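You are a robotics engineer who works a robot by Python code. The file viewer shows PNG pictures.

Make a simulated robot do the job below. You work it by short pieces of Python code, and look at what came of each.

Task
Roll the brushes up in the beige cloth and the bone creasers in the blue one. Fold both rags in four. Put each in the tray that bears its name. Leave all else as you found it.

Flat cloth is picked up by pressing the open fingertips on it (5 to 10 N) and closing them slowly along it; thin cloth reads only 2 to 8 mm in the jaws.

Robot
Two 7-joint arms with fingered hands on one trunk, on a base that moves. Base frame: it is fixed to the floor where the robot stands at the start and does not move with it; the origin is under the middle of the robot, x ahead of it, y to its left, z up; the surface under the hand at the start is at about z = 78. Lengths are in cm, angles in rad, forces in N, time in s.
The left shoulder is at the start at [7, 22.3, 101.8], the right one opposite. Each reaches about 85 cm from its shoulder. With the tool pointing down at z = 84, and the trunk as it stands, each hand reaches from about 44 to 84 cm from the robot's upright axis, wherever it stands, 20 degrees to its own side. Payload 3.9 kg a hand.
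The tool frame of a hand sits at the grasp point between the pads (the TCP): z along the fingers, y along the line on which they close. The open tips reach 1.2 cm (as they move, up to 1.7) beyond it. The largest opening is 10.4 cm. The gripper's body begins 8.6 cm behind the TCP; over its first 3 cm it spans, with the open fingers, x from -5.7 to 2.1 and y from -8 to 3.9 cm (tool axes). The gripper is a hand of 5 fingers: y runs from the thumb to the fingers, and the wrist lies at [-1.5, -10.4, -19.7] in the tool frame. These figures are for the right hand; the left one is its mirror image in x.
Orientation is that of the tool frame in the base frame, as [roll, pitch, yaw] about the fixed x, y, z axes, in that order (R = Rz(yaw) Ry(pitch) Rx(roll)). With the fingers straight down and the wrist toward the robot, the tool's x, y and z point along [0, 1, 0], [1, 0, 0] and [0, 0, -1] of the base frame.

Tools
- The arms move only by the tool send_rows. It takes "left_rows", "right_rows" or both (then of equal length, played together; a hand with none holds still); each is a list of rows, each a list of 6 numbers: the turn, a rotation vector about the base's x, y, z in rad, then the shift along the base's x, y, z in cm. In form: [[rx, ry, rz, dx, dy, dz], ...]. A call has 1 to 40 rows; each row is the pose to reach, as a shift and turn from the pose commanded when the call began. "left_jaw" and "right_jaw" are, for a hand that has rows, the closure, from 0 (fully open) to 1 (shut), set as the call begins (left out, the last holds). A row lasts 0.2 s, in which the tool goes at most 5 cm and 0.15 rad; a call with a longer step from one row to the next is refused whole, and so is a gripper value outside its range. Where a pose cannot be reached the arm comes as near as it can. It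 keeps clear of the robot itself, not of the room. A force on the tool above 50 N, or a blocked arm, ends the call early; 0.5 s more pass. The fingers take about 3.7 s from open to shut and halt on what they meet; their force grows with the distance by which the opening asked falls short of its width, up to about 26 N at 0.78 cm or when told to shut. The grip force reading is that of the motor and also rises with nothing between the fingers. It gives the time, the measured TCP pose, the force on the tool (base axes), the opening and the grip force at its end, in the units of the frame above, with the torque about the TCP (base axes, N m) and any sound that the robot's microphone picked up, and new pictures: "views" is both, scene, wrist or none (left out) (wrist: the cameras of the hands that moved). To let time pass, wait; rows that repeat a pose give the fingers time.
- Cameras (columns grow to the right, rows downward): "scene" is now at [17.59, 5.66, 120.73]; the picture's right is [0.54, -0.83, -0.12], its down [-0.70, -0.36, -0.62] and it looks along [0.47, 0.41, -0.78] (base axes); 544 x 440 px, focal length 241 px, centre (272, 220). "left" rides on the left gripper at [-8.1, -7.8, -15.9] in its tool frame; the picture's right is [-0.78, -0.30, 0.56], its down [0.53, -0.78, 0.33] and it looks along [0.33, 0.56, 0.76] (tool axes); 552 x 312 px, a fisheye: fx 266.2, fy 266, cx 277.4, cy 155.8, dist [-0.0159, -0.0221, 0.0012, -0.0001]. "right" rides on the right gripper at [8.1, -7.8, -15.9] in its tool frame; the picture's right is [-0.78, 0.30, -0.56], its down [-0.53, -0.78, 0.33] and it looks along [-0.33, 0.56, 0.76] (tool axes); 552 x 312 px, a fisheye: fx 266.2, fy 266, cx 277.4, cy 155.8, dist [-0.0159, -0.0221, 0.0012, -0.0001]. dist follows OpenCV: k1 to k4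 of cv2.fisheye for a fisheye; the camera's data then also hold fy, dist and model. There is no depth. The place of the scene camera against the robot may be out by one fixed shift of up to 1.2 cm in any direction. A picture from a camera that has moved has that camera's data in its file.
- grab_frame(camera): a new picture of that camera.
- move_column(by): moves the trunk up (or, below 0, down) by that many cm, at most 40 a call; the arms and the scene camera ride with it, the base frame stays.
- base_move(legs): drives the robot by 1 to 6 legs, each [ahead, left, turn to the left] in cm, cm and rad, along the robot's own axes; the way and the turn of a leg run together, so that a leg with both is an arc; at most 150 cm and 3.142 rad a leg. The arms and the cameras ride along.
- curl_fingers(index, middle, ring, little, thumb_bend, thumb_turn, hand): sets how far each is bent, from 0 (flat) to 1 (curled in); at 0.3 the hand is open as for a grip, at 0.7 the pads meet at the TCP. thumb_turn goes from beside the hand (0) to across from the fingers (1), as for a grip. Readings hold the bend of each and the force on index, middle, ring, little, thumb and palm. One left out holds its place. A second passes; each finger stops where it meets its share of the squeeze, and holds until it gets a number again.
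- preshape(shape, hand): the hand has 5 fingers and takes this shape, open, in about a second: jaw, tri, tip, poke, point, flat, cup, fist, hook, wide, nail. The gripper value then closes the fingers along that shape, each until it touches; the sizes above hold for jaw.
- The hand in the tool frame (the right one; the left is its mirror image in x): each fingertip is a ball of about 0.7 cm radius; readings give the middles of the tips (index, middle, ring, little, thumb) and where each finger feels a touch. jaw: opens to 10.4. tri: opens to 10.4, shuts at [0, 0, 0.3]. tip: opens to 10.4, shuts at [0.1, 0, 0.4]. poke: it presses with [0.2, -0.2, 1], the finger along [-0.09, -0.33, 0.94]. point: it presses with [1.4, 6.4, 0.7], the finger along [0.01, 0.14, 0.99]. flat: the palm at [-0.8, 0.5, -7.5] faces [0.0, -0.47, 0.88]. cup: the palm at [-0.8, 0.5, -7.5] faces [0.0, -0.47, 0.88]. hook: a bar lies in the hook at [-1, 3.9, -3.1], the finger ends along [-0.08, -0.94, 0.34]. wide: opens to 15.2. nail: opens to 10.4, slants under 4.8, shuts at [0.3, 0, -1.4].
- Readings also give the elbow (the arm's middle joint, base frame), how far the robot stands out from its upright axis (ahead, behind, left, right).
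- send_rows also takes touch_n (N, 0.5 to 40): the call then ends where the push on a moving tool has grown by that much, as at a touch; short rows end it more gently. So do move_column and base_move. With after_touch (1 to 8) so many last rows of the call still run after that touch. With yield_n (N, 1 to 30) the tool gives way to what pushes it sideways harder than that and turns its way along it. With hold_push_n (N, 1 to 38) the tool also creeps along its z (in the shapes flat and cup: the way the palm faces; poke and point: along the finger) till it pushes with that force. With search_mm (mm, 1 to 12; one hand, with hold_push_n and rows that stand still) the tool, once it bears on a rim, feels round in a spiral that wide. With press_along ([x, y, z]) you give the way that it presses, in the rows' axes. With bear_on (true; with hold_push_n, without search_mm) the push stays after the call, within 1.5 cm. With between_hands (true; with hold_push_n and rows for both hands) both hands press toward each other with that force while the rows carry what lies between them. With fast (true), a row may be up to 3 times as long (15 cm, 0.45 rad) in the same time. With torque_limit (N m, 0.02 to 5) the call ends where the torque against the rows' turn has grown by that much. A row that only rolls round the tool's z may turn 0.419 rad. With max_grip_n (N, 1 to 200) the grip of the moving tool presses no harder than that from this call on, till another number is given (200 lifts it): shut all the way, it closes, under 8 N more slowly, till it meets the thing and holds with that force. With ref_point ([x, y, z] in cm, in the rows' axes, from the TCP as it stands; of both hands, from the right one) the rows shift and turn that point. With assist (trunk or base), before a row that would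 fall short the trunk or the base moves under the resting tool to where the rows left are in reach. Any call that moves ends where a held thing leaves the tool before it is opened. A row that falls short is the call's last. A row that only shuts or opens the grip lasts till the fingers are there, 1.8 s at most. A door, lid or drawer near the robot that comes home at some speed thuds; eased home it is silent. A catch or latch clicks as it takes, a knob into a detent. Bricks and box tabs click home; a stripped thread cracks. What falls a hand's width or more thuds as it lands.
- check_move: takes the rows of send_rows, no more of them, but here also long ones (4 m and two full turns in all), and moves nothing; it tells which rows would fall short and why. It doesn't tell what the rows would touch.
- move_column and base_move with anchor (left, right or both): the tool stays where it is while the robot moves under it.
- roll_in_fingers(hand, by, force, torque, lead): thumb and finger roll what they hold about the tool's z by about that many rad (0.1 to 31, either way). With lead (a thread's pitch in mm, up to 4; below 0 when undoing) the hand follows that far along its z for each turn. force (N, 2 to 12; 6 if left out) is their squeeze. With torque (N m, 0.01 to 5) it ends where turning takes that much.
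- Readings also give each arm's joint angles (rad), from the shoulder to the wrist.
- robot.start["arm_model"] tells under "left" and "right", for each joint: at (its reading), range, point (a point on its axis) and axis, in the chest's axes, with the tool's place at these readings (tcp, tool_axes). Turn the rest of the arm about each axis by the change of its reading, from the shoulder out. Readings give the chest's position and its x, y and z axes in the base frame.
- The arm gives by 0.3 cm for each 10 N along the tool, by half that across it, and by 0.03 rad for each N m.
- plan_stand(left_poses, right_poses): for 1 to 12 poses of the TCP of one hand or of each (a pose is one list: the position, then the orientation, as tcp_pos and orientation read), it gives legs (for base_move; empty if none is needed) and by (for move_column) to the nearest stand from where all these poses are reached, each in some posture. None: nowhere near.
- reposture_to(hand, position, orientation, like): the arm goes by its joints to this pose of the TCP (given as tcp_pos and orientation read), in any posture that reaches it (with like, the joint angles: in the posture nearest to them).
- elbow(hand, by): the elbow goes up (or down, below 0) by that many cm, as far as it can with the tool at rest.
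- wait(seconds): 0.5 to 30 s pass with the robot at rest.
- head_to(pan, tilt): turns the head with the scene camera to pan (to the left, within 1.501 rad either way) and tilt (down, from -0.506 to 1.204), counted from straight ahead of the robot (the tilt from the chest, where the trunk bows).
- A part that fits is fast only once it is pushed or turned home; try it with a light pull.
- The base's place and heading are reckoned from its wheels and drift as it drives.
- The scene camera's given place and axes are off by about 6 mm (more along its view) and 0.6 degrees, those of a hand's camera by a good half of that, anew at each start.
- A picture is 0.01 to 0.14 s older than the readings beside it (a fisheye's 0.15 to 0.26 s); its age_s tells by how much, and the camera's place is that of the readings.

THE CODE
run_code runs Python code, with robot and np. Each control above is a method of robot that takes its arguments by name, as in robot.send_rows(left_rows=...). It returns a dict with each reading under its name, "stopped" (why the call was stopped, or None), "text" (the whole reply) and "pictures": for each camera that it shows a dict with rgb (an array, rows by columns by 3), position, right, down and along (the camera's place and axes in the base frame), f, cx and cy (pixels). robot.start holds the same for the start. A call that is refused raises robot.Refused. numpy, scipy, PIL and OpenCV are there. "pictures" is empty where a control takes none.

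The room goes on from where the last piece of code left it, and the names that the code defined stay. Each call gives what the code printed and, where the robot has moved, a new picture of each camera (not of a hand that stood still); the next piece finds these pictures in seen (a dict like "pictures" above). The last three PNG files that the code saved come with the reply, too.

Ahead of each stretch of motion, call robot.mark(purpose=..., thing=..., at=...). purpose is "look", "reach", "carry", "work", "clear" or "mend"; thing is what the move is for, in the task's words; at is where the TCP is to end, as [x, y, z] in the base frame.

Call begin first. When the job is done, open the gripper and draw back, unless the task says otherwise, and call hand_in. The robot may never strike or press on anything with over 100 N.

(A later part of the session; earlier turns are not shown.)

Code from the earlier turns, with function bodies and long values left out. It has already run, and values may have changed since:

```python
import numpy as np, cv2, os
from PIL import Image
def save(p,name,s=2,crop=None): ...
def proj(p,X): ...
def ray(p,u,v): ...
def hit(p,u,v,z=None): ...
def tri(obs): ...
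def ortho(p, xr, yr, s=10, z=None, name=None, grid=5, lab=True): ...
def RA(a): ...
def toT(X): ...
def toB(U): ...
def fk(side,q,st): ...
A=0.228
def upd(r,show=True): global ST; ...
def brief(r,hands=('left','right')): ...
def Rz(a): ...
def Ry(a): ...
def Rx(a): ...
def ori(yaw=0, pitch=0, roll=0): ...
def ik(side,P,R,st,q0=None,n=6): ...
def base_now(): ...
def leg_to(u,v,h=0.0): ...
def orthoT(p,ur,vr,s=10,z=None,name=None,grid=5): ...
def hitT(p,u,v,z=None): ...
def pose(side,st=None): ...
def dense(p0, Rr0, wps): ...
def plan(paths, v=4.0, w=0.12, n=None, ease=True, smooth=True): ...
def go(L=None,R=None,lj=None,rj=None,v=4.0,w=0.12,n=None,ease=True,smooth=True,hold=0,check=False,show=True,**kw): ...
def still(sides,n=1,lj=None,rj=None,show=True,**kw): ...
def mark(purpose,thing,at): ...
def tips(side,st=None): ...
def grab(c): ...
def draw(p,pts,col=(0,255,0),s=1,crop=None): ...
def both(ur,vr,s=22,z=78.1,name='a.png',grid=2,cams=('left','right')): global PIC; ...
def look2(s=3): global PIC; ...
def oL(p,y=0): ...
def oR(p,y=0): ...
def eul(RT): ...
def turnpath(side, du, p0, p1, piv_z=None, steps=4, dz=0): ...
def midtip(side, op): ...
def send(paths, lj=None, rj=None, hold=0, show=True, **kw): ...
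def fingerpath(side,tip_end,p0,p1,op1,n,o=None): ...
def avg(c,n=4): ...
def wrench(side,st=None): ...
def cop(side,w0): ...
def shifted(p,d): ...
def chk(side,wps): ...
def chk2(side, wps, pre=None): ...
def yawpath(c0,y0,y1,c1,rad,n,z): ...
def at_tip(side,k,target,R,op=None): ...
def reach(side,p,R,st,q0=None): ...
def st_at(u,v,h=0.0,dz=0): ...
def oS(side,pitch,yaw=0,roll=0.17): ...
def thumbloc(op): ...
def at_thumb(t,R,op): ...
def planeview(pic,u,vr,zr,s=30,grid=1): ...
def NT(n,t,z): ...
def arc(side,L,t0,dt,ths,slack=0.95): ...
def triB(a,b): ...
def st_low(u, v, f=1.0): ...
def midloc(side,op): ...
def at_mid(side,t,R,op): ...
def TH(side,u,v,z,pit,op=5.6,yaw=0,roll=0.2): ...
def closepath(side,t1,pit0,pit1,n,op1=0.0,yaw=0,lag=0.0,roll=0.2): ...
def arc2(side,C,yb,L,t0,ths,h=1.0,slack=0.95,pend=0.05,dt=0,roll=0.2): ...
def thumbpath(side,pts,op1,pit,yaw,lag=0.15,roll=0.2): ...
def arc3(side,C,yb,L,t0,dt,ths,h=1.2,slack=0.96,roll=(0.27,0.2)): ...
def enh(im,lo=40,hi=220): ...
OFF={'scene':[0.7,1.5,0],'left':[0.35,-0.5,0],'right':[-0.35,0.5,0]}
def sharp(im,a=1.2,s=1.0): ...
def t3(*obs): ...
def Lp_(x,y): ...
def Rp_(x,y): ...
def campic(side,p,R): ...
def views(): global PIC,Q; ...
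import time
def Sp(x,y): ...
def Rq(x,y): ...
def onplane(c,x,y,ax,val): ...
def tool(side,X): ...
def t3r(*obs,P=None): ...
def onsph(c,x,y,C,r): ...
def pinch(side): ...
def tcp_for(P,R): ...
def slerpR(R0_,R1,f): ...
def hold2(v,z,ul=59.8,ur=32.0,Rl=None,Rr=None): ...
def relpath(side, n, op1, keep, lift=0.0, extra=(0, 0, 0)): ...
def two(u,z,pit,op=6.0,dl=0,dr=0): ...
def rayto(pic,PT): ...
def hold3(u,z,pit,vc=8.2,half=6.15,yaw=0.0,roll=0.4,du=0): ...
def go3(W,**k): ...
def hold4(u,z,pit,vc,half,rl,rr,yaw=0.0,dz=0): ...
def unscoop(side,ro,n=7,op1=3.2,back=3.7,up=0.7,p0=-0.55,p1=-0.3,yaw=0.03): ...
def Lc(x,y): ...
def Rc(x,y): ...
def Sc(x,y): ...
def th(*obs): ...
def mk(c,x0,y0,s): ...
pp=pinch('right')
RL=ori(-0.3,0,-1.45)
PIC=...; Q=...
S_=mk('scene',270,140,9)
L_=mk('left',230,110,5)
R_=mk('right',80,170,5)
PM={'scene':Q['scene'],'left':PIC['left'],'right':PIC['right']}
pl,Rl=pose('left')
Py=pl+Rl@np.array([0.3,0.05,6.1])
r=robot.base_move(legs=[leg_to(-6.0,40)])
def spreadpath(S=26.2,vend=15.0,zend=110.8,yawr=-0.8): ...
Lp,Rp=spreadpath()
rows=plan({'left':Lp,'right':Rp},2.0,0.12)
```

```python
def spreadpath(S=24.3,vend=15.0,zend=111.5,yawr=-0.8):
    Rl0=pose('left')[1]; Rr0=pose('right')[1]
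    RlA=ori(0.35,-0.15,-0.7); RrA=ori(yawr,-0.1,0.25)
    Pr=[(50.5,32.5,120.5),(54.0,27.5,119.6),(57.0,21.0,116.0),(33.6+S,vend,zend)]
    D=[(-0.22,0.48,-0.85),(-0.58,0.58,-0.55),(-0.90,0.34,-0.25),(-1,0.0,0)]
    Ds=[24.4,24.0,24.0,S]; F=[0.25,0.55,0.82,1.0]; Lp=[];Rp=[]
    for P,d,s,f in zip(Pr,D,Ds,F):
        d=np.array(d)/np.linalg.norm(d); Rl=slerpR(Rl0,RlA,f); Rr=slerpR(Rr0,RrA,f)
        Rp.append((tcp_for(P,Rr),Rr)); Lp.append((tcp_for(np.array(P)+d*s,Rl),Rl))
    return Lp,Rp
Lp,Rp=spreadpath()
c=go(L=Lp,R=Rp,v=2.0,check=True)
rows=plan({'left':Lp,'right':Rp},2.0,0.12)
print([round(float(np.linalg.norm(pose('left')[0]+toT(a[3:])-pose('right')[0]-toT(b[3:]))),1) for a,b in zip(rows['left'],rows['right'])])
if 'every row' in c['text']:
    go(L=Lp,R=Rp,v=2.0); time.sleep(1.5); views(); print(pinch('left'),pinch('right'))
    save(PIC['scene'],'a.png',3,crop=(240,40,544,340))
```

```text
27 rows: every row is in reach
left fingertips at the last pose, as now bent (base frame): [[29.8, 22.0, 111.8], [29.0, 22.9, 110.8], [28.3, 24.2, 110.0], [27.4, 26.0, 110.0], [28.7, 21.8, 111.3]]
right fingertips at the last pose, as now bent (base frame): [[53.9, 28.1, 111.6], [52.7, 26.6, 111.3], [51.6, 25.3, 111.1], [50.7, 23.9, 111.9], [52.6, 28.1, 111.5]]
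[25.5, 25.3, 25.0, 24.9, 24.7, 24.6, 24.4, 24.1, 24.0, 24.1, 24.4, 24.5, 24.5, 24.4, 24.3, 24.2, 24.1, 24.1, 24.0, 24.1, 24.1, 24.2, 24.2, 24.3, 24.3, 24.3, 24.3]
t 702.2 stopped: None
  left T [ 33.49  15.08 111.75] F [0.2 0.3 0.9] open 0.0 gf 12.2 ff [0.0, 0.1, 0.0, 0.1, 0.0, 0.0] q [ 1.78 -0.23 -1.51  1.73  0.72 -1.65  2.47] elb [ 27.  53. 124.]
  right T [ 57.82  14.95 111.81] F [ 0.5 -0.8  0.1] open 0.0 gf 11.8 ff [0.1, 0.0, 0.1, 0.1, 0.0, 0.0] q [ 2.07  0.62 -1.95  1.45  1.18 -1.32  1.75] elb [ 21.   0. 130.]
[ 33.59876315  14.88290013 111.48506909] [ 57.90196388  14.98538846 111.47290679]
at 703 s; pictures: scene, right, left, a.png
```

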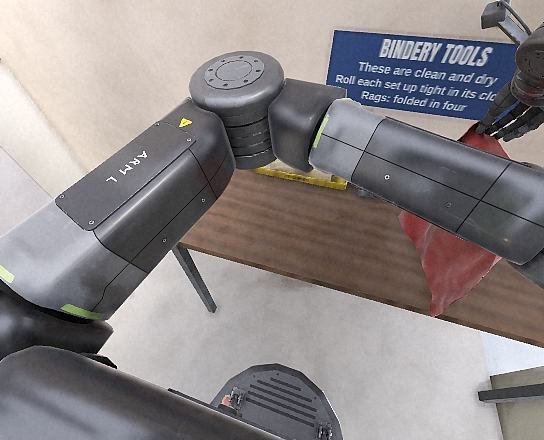

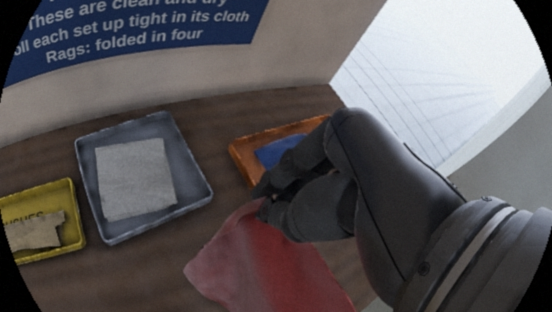

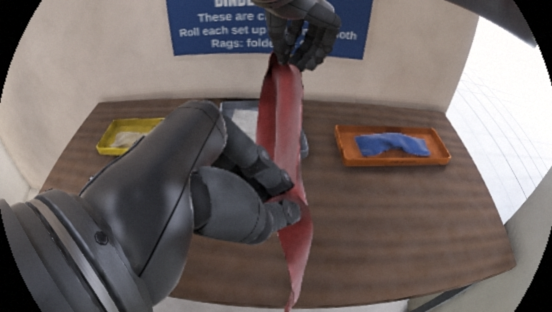

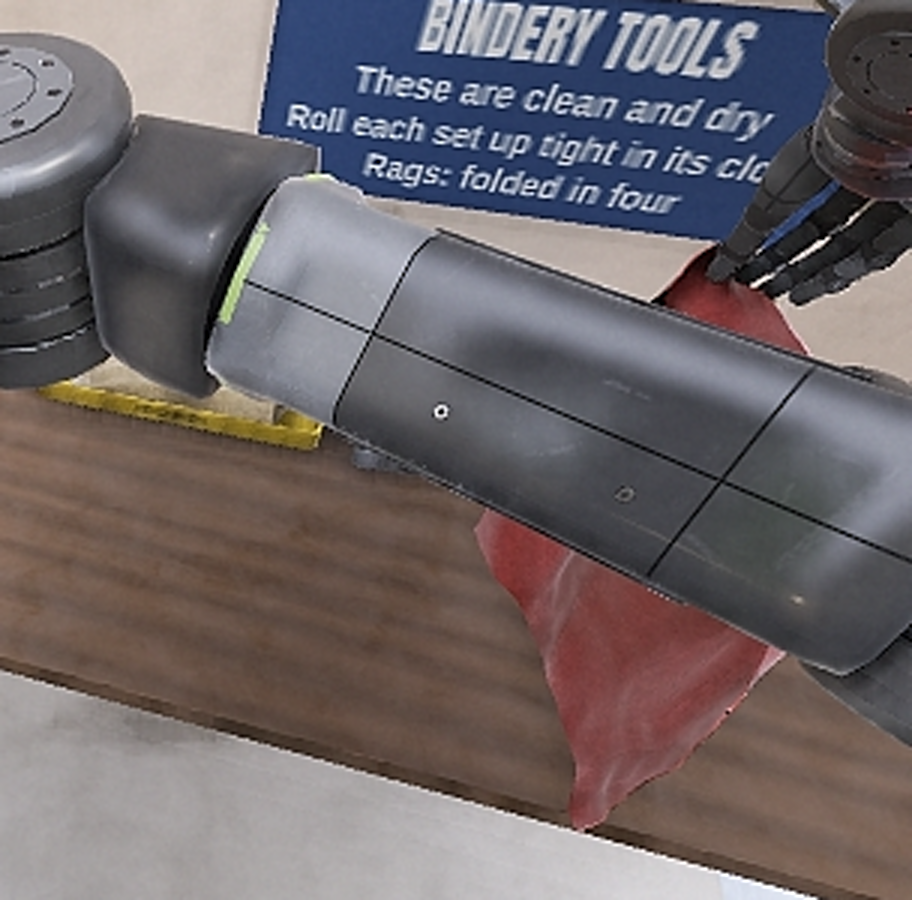

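```python
PIC={c:avg(c,5) for c in ('scene','left','right')}; Q={c:shifted(PIC[c],OFF[c]) for c in PIC}
save(enh(sharp(PIC['left']['rgb']),10,190),'b.png',4,(200,20,380,312))
save(enh(sharp(PIC['right']['rgb']),10,190),'c.png',5,(160,170,380,312))
PM={'scene':Q['scene'],'left':PIC['left'],'right':PIC['right']}
print('far',t3r(('scene',398.5,214),('right',183.5,270),P=PM),t3(('scene',398.5,214),('right',183.5,270)))
print('near',t3r(('scene',433,316),('left',285,311),P=PM),t3(('scene',433,316),('left',285,311)))
for v in (13,15,17): print(v,onplane('scene',433,316,1,v),onplane('scene',398.5,214,1,v+2))
```

```text
far (array([59.14, 19.71, 82.38]), array([0.13, 0.13])) (array([59.6, 19.3, 81.9]), array([0.05, 0.05]))
near (array([31.13, 12.48, 81.28]), array([0.76, 0.76])) (array([30.6, 13. , 82.4]), array([0.75, 0.75]))
13 [29.6 13.  83. ] [71.3 15.  70.4]
15 [27.7 15.  86.9] [66.  17.  75.6]
17 [25.7 17.  90.9] [60.7 19.  80.9]
at 703 s; pictures: b.png, c.png
```

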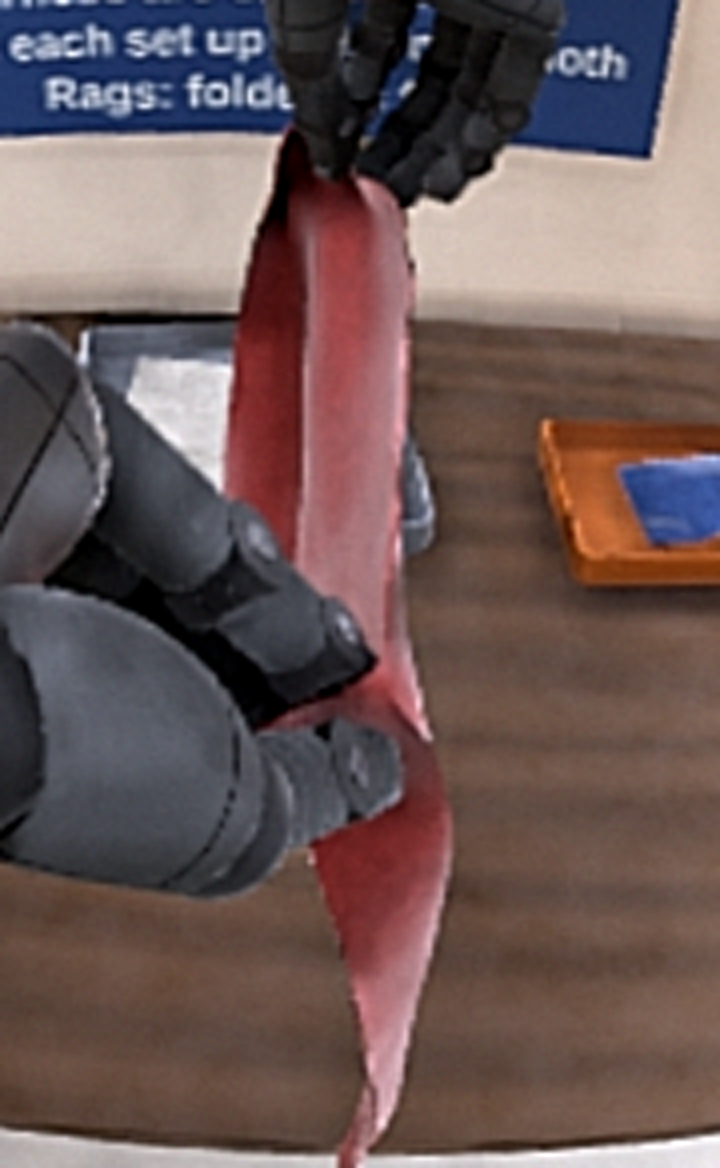

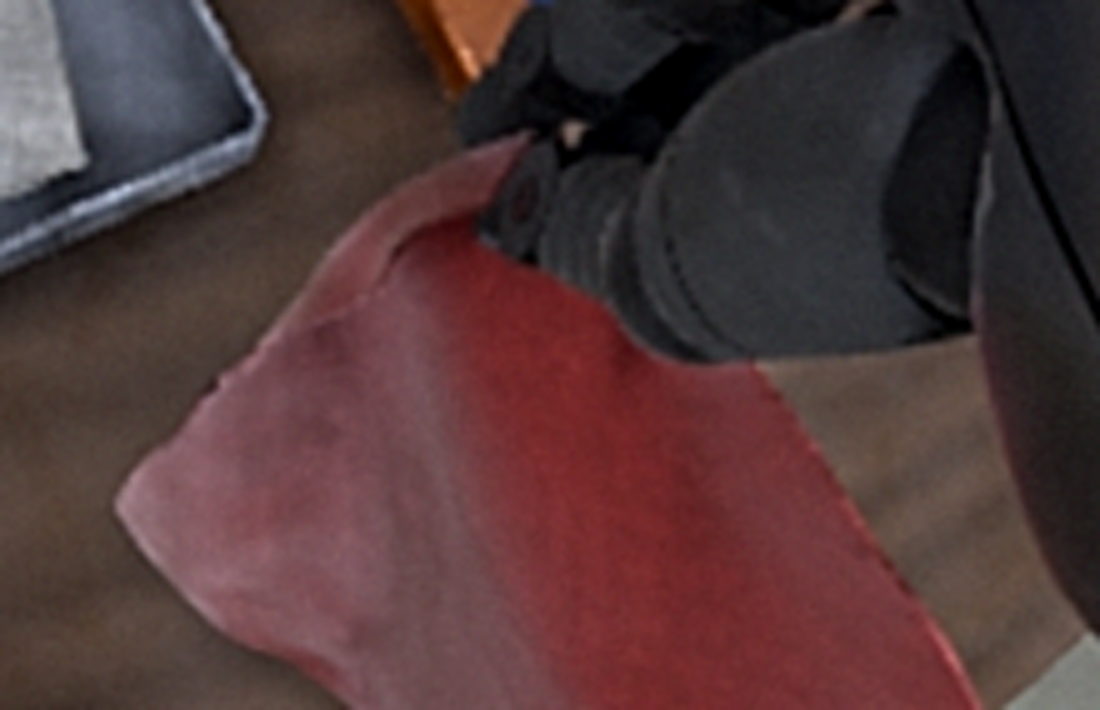

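```python
def holdm(v,z,un,S,Rl,Rr,dv=0,dz=0): return (tcp_for((un,v,z),Rl),Rl),(tcp_for((un+S,v+dv,z+dz),Rr),Rr)
RlA=ori(0.35,-0.15,-0.7); RrA=ori(-1.2,0.25,0.25); S=24.6
W=[holdm(15.5,108.3,33.5,S,RlA,ori(-1.1,0.15,0.25)),holdm(19,106.8,33.3,S,RlA,RrA),holdm(28,105.3,33.0,S,RlA,RrA)]
RlB=ori(0.35,-0.25,-0.5); RrB=ori(-0.9,0.25,0.25)
W2=[holdm(35,102.3,32.5,S,RlB,RrB),holdm(49,91.5,31.9,S,RlB,RrB)]
c=go3(W+W2,v=1.5,check=True)
if 'every row' in c['text']:
    mark('work','red rag',(33,28,105.3))
    go3(W,v=[1.2,1.3,1.6]); time.sleep(0.5); views()
    save(enh(sharp(PIC['scene']['rgb'],0.5),10,230),'a.png',4,crop=(270,100,544,340))
    save(enh(sharp(PIC['right']['rgb']),10,190),'c.png',4,(130,120,400,312))
```

```text
35 rows: every row is in reach
left fingertips at the last pose, as now bent (base frame): [[20.4, 54.8, 91.8], [19.6, 55.9, 91.0], [18.8, 57.3, 90.5], [17.8, 59.0, 90.9], [19.4, 54.6, 91.3]]
right fingertips at the last pose, as now bent (base frame): [[44.9, 60.9, 91.4], [43.5, 59.5, 91.2], [42.2, 58.4, 91.2], [41.4, 56.9, 91.9], [43.6, 60.8, 91.7]]
t 706.6 stopped: None
  left T [ 32.84  28.33 105.62] F [0.1 0.3 0.6] open 0.0 gf 12.3 ff [0.1, 0.0, 0.0, 0.0, 0.1, 0.1] q [ 1.64  0.14 -1.61  2.2   0.56 -1.7   2.55] elb [ 28.  65. 120.]
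  right T [ 57.59  27.96 105.65] F [ 0.3 -1.1  0. ] open 0.0 gf 12.2 ff [0.0, 0.0, 0.0, 0.0, 0.0, 0.0] q [ 1.89  0.27 -1.85  1.1   1.45 -1.51  2.12] elb [ 27.  11. 127.]
at 707 s; pictures: scene, right, left, a.png, c.png
```

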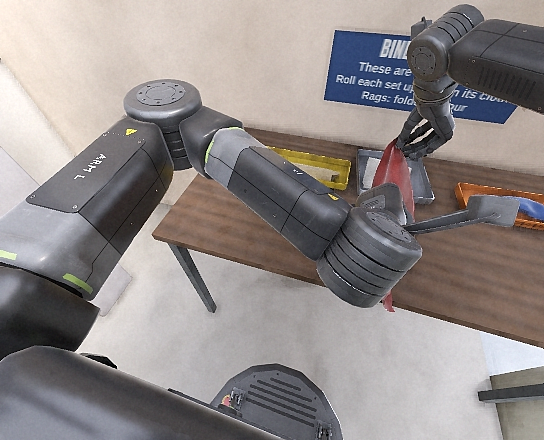

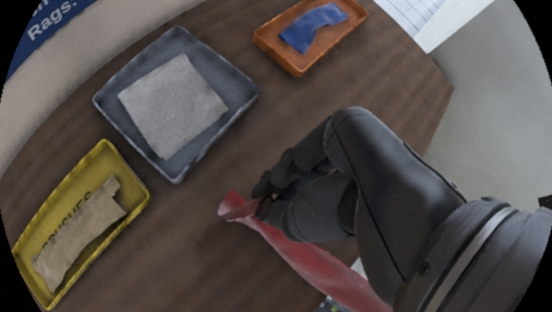

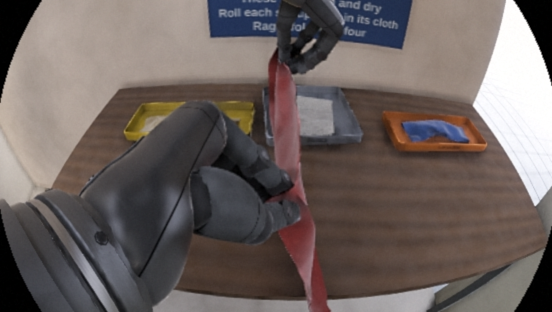

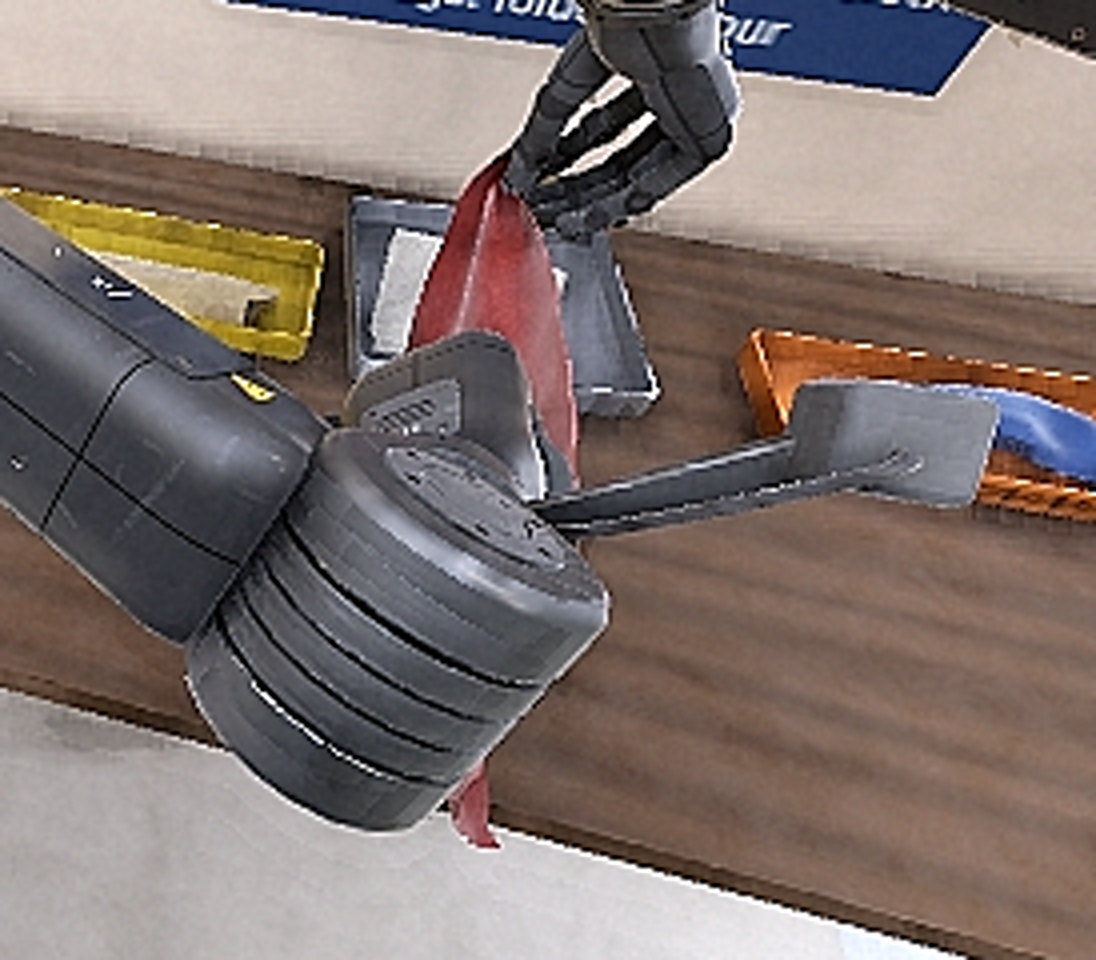

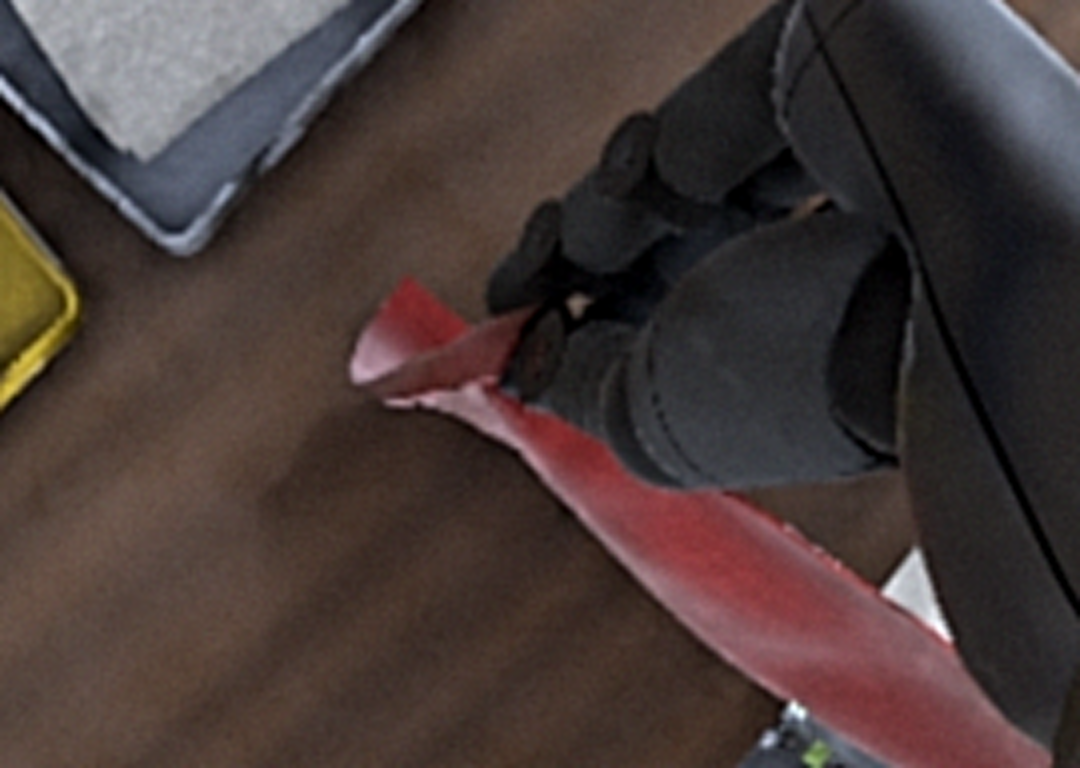

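```python
print(onplane('right',130+410/4,120+278/4,2,78.3),onplane('scene',270+500/4,100+848/4,2,76.8))
RlB=ori(0.35,-0.25,-0.5); RrB=ori(-0.9,0.25,0.25)
W2=[holdm(35.5,102.0,32.7,S,ori(0.35,-0.2,-0.6),ori(-1.1,0.25,0.25)),holdm(43,96.5,32.3,S,RlB,ori(-1.0,0.25,0.25)),holdm(49,91.6,32.1,S,RlB,RrB)]
c=go3(W2,v=1.6,check=True)
if 'every row' in c['text']:
    mark('work','red rag',(32.1,49,91.6))
    go3(W2,v=1.6); time.sleep(0.5); views()
    save(enh(sharp(PIC['scene']['rgb'],0.5),10,230),'a.png',4,crop=(220,100,480,340))
    Image.fromarray(np.hstack([orthoT(Q[c],(24,66),(26,54),18,z=78.3,grid=2) for c in ('left','scene','right')])).save('c.png')
```

```text
[61.3 24.6 78.3] [30.9 18.8 76.8]
19 rows: every row is in reach
left fingertips at the last pose, as now bent (base frame): [[20.7, 54.7, 91.8], [19.9, 55.8, 91.0], [19.1, 57.2, 90.5], [18.1, 58.9, 90.9], [19.6, 54.5, 91.3]]
right fingertips at the last pose, as now bent (base frame): [[45.1, 60.8, 91.5], [43.7, 59.5, 91.3], [42.4, 58.4, 91.2], [41.6, 56.9, 92.0], [43.8, 60.9, 91.8]]
t 712.0 stopped: None
  left T [32.09 49.11 91.86] F [-0.2  0.1  0.6] open 0.0 gf 11.8 ff [0.0, 0.0, 0.0, 0.0, 0.1, 0.1] q [ 1.52  0.69 -2.11  2.48  0.06 -1.57  2.5 ] elb [ 22.  82. 115.]
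  right T [56.67 48.9  91.95] F [ 1.  -1.   0.2] open 0.0 gf 12.4 ff [0.0, 0.1, 0.1, 0.0, 0.0, 0.0] q [ 1.52 -0.24 -1.65  0.62  1.13 -1.36  1.95] elb [ 27.  27. 116.]
at 712 s; pictures: scene, right, left, a.png, c.png
```

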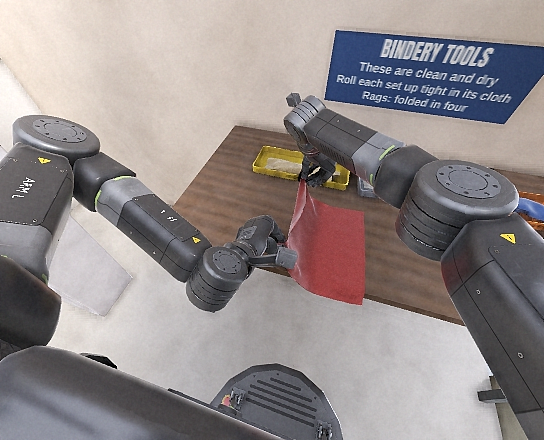

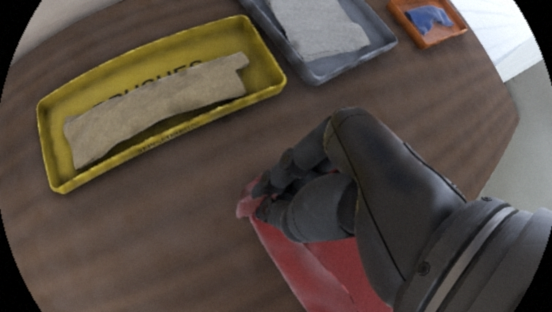

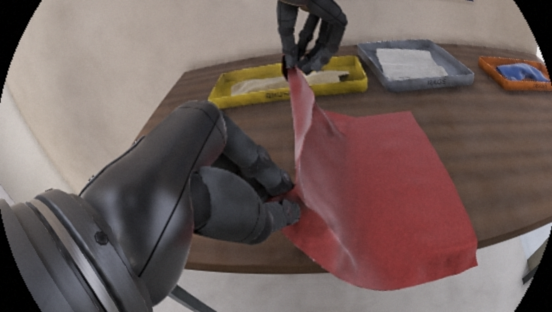

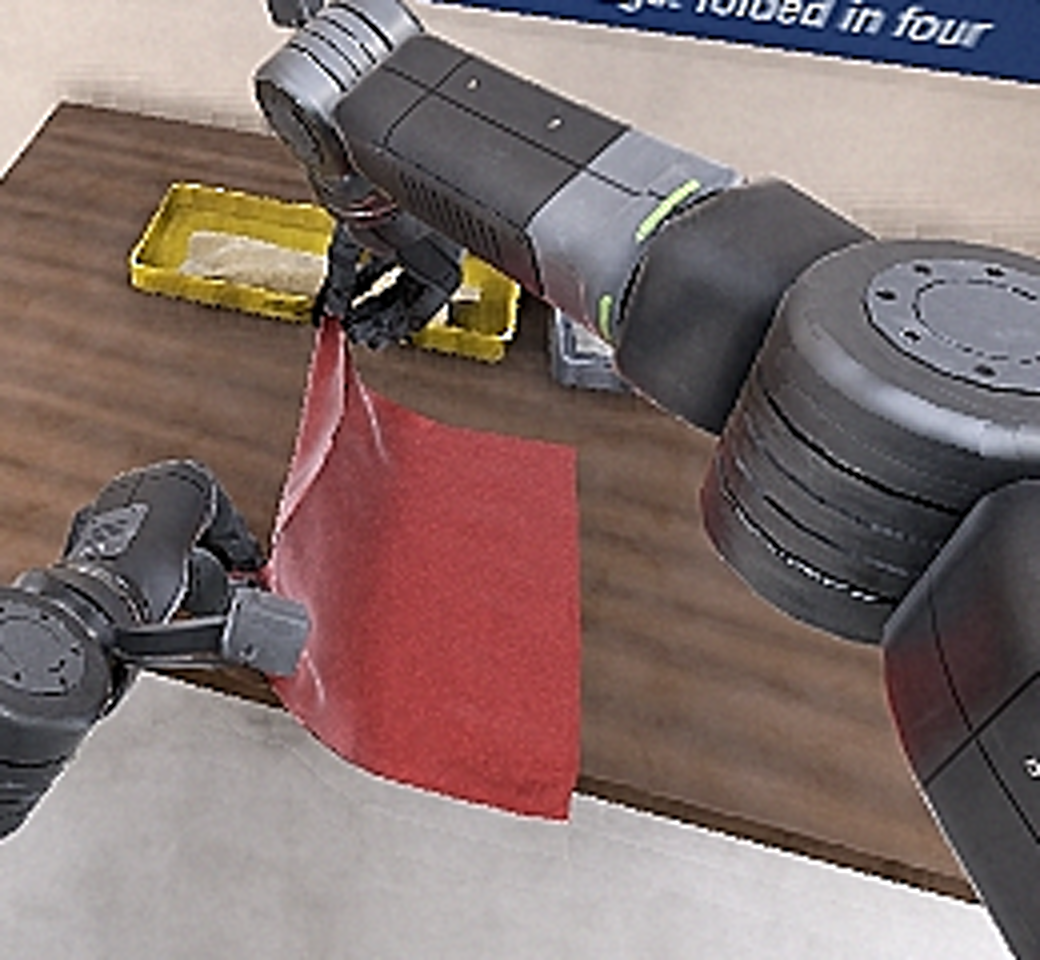

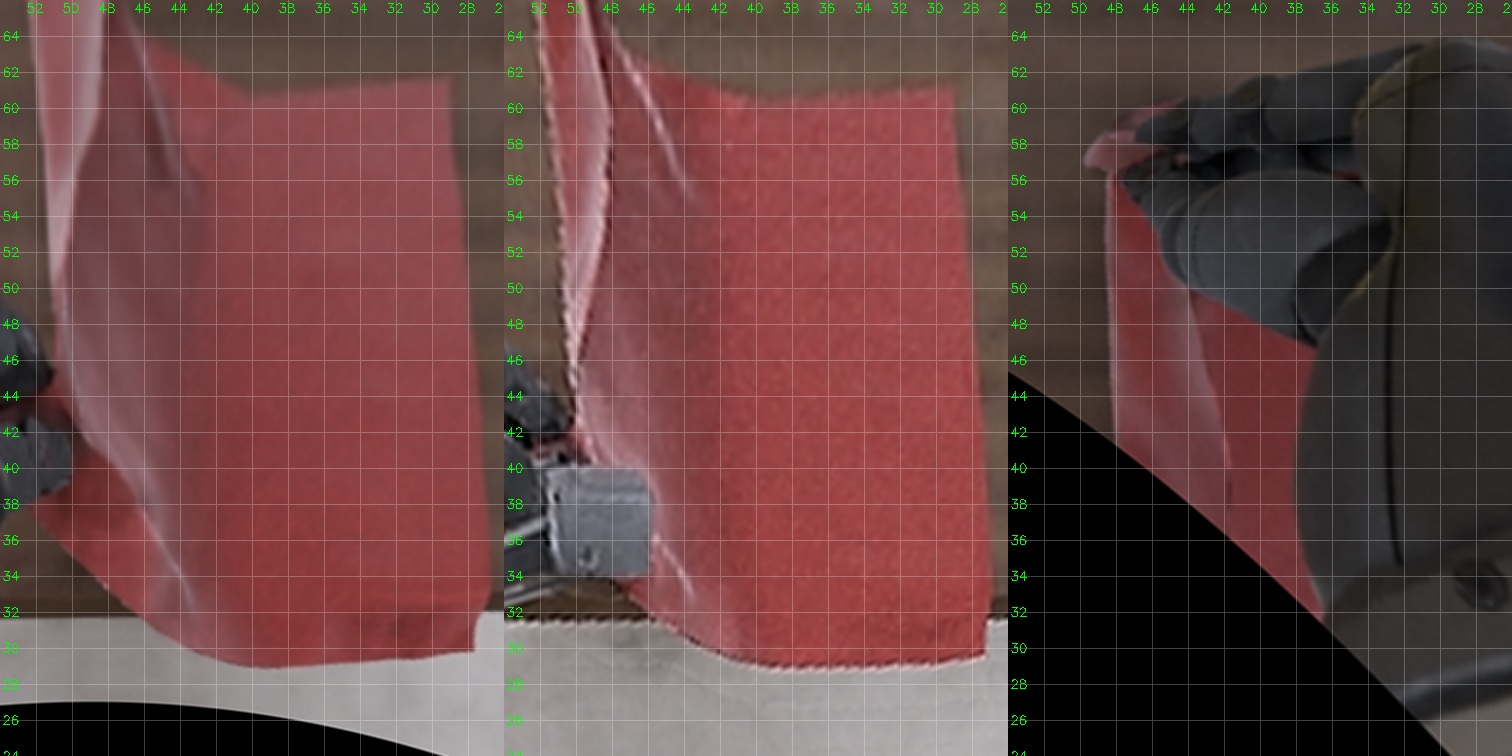

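```python
PIC={c:avg(c,6) for c in ('scene','left','right')}; Q={c:shifted(PIC[c],OFF[c]) for c in PIC}
save(enh(sharp(PIC['left']['rgb']),10,200),'b.png',4.5,(250,40,500,300))
save(enh(sharp(PIC['scene']['rgb'],0.5),10,230),'a.png',8,(270,165,380,315))
save(enh(sharp(PIC['right']['rgb']),10,190),'c.png',6,(215,160,400,312))
for c in PIC: print(c,toT(PIC[c]['position']).round(1))
```

```text
scene [  3.2  42.8 137.7]
left [ 20.7  45.3 107.2]
right [ 57.7  54.1 110.8]
at 712 s; pictures: b.png, a.png, c.png
```

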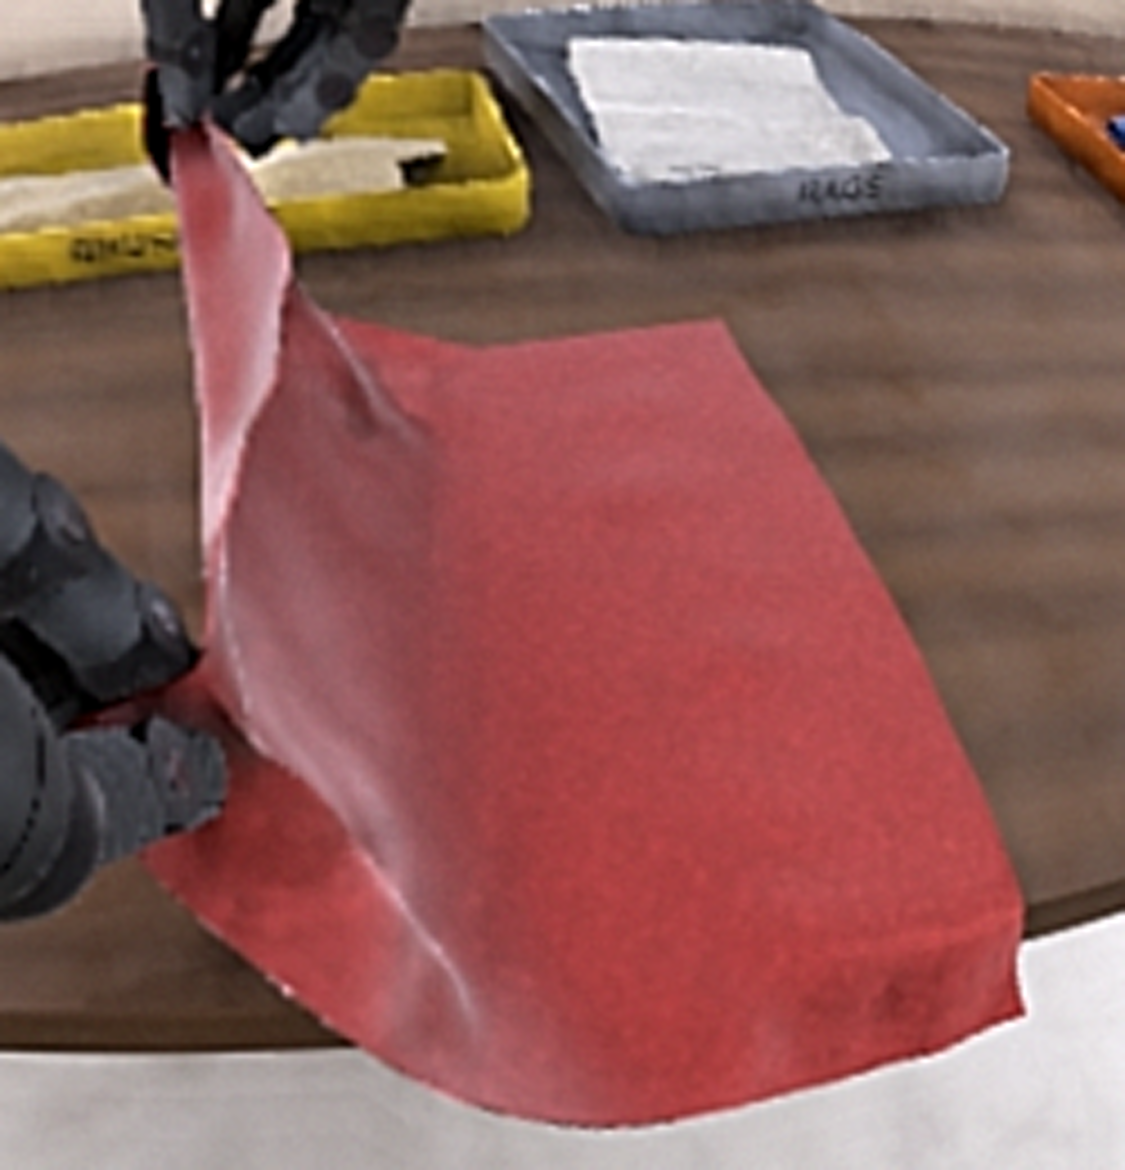

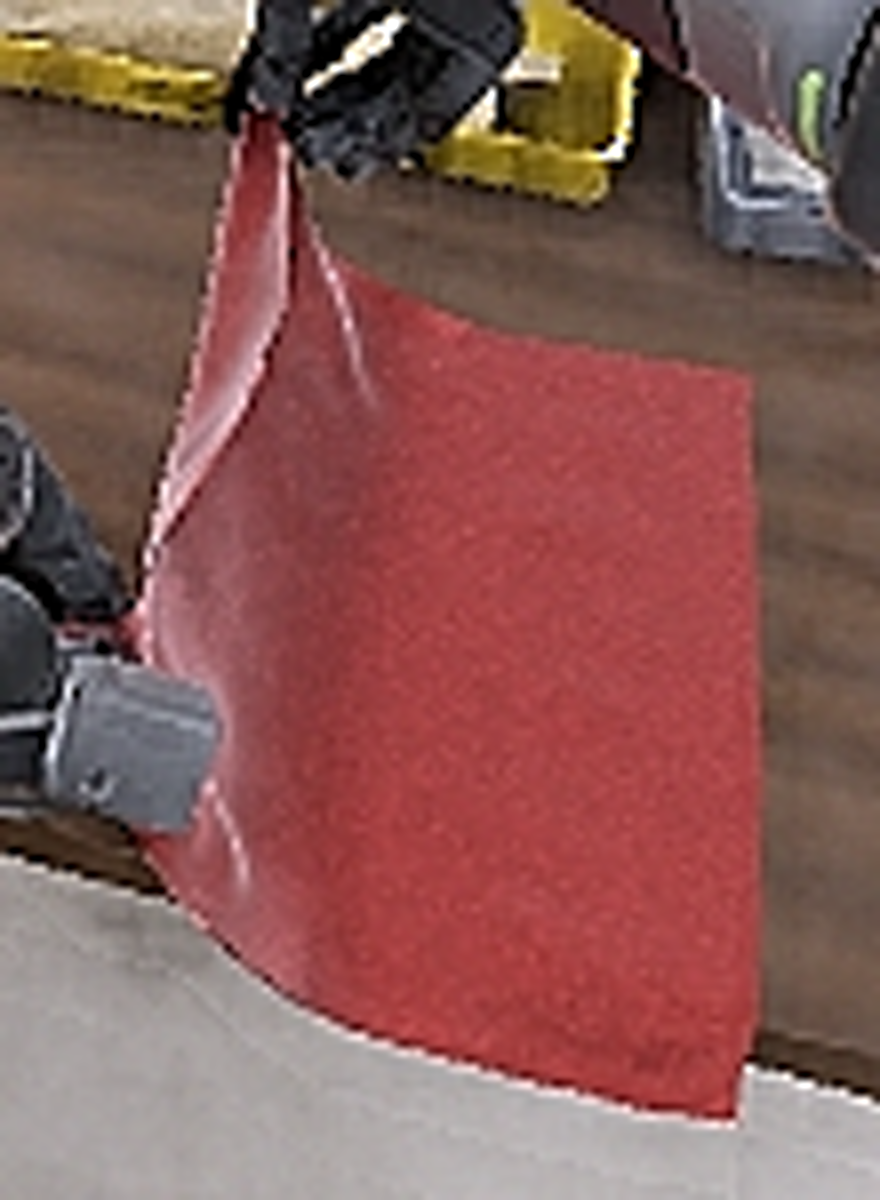

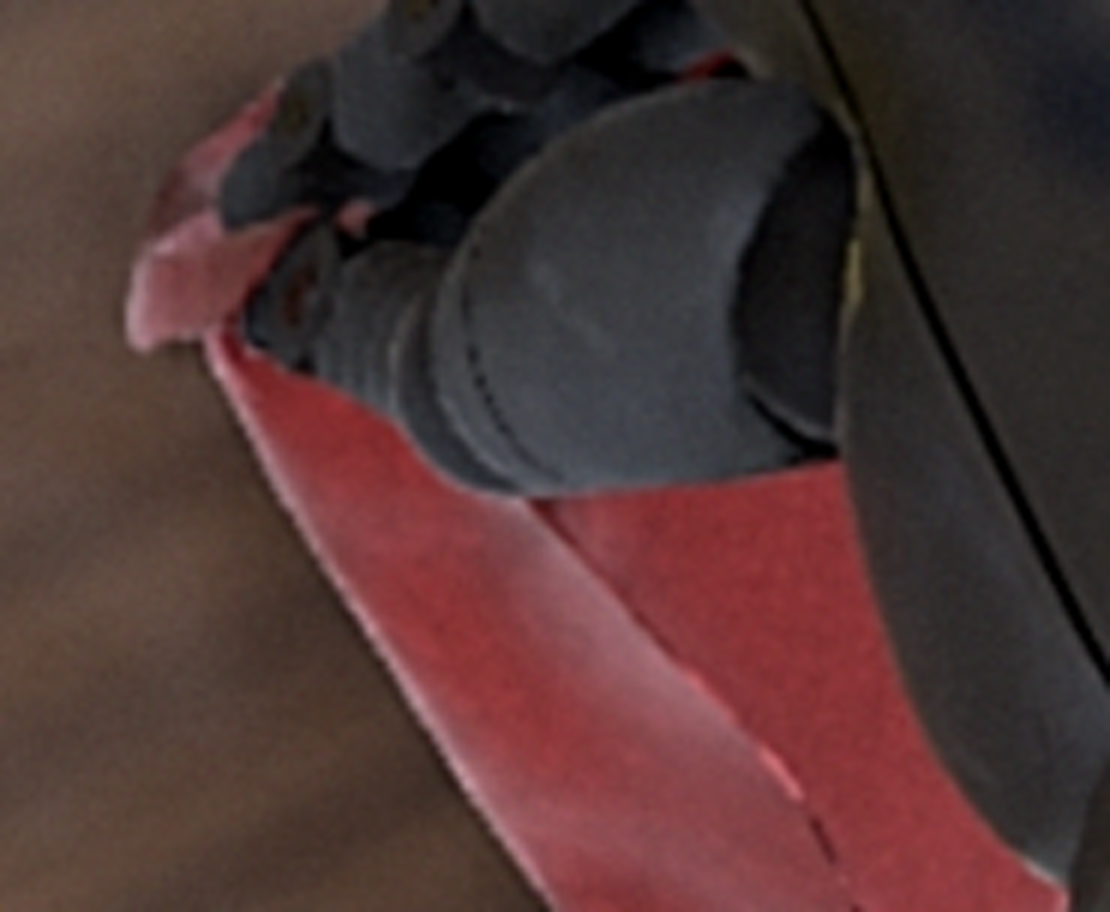

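```python
RlD=ori(0.45,-0.35,-0.35); RrD=ori(-0.9,0.3,0.2)
W=[holdm(46,91.4,32.0,26.0,ori(0.38,-0.28,-0.45),RrB,dv=0.8),holdm(41,90.3,31.9,26.7,RlD,RrD,dv=1.7)]
c=go3(W,v=1.0,check=True)
if 'every row' in c['text']:
    mark('work','red rag',(31.7,28.8,80.4))
    go3(W,v=1.0,hold=2); views()
    save(enh(sharp(PIC['left']['rgb']),10,200),'b.png',4,(200,30,500,312))
    save(enh(sharp(PIC['scene']['rgb'],0.5),10,230),'a.png',7,(280,165,400,315))
    save(enh(sharp(PIC['right']['rgb']),10,190),'c.png',5,(180,140,400,312))
```

```text
10 rows: every row is in reach
left fingertips at the last pose, as now bent (base frame): [[22.2, 46.9, 90.5], [21.2, 48.0, 89.9], [20.3, 49.3, 89.6], [19.0, 50.8, 90.3], [21.2, 46.6, 90.0]]
right fingertips at the last pose, as now bent (base frame): [[48.4, 55.1, 90.1], [47.0, 53.8, 90.0], [45.7, 52.6, 90.1], [45.0, 51.1, 90.9], [47.2, 55.1, 90.5]]
t 714.8 stopped: None
  left T [31.78 41.04 90.62] F [3.7 0.7 0.3] open 0.0 gf 12.2 ff [0.0, 0.0, 0.1, 0.0, 0.0, 0.0] q [ 1.4   0.22 -1.97  2.24  0.27 -2.01  2.51] elb [ 27.  68. 111.]
  right T [58.53 42.53 90.55] F [-3.2 -1.1  0.3] open 0.0 gf 12.3 ff [0.0, 0.1, 0.1, 0.0, 0.0, 0.0] q [ 1.5  -0.11 -1.6   0.63  1.16 -1.35  1.8 ] elb [ 28.  23. 115.]
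at 715 s; pictures: scene, right, left, b.png, a.png, c.png
```

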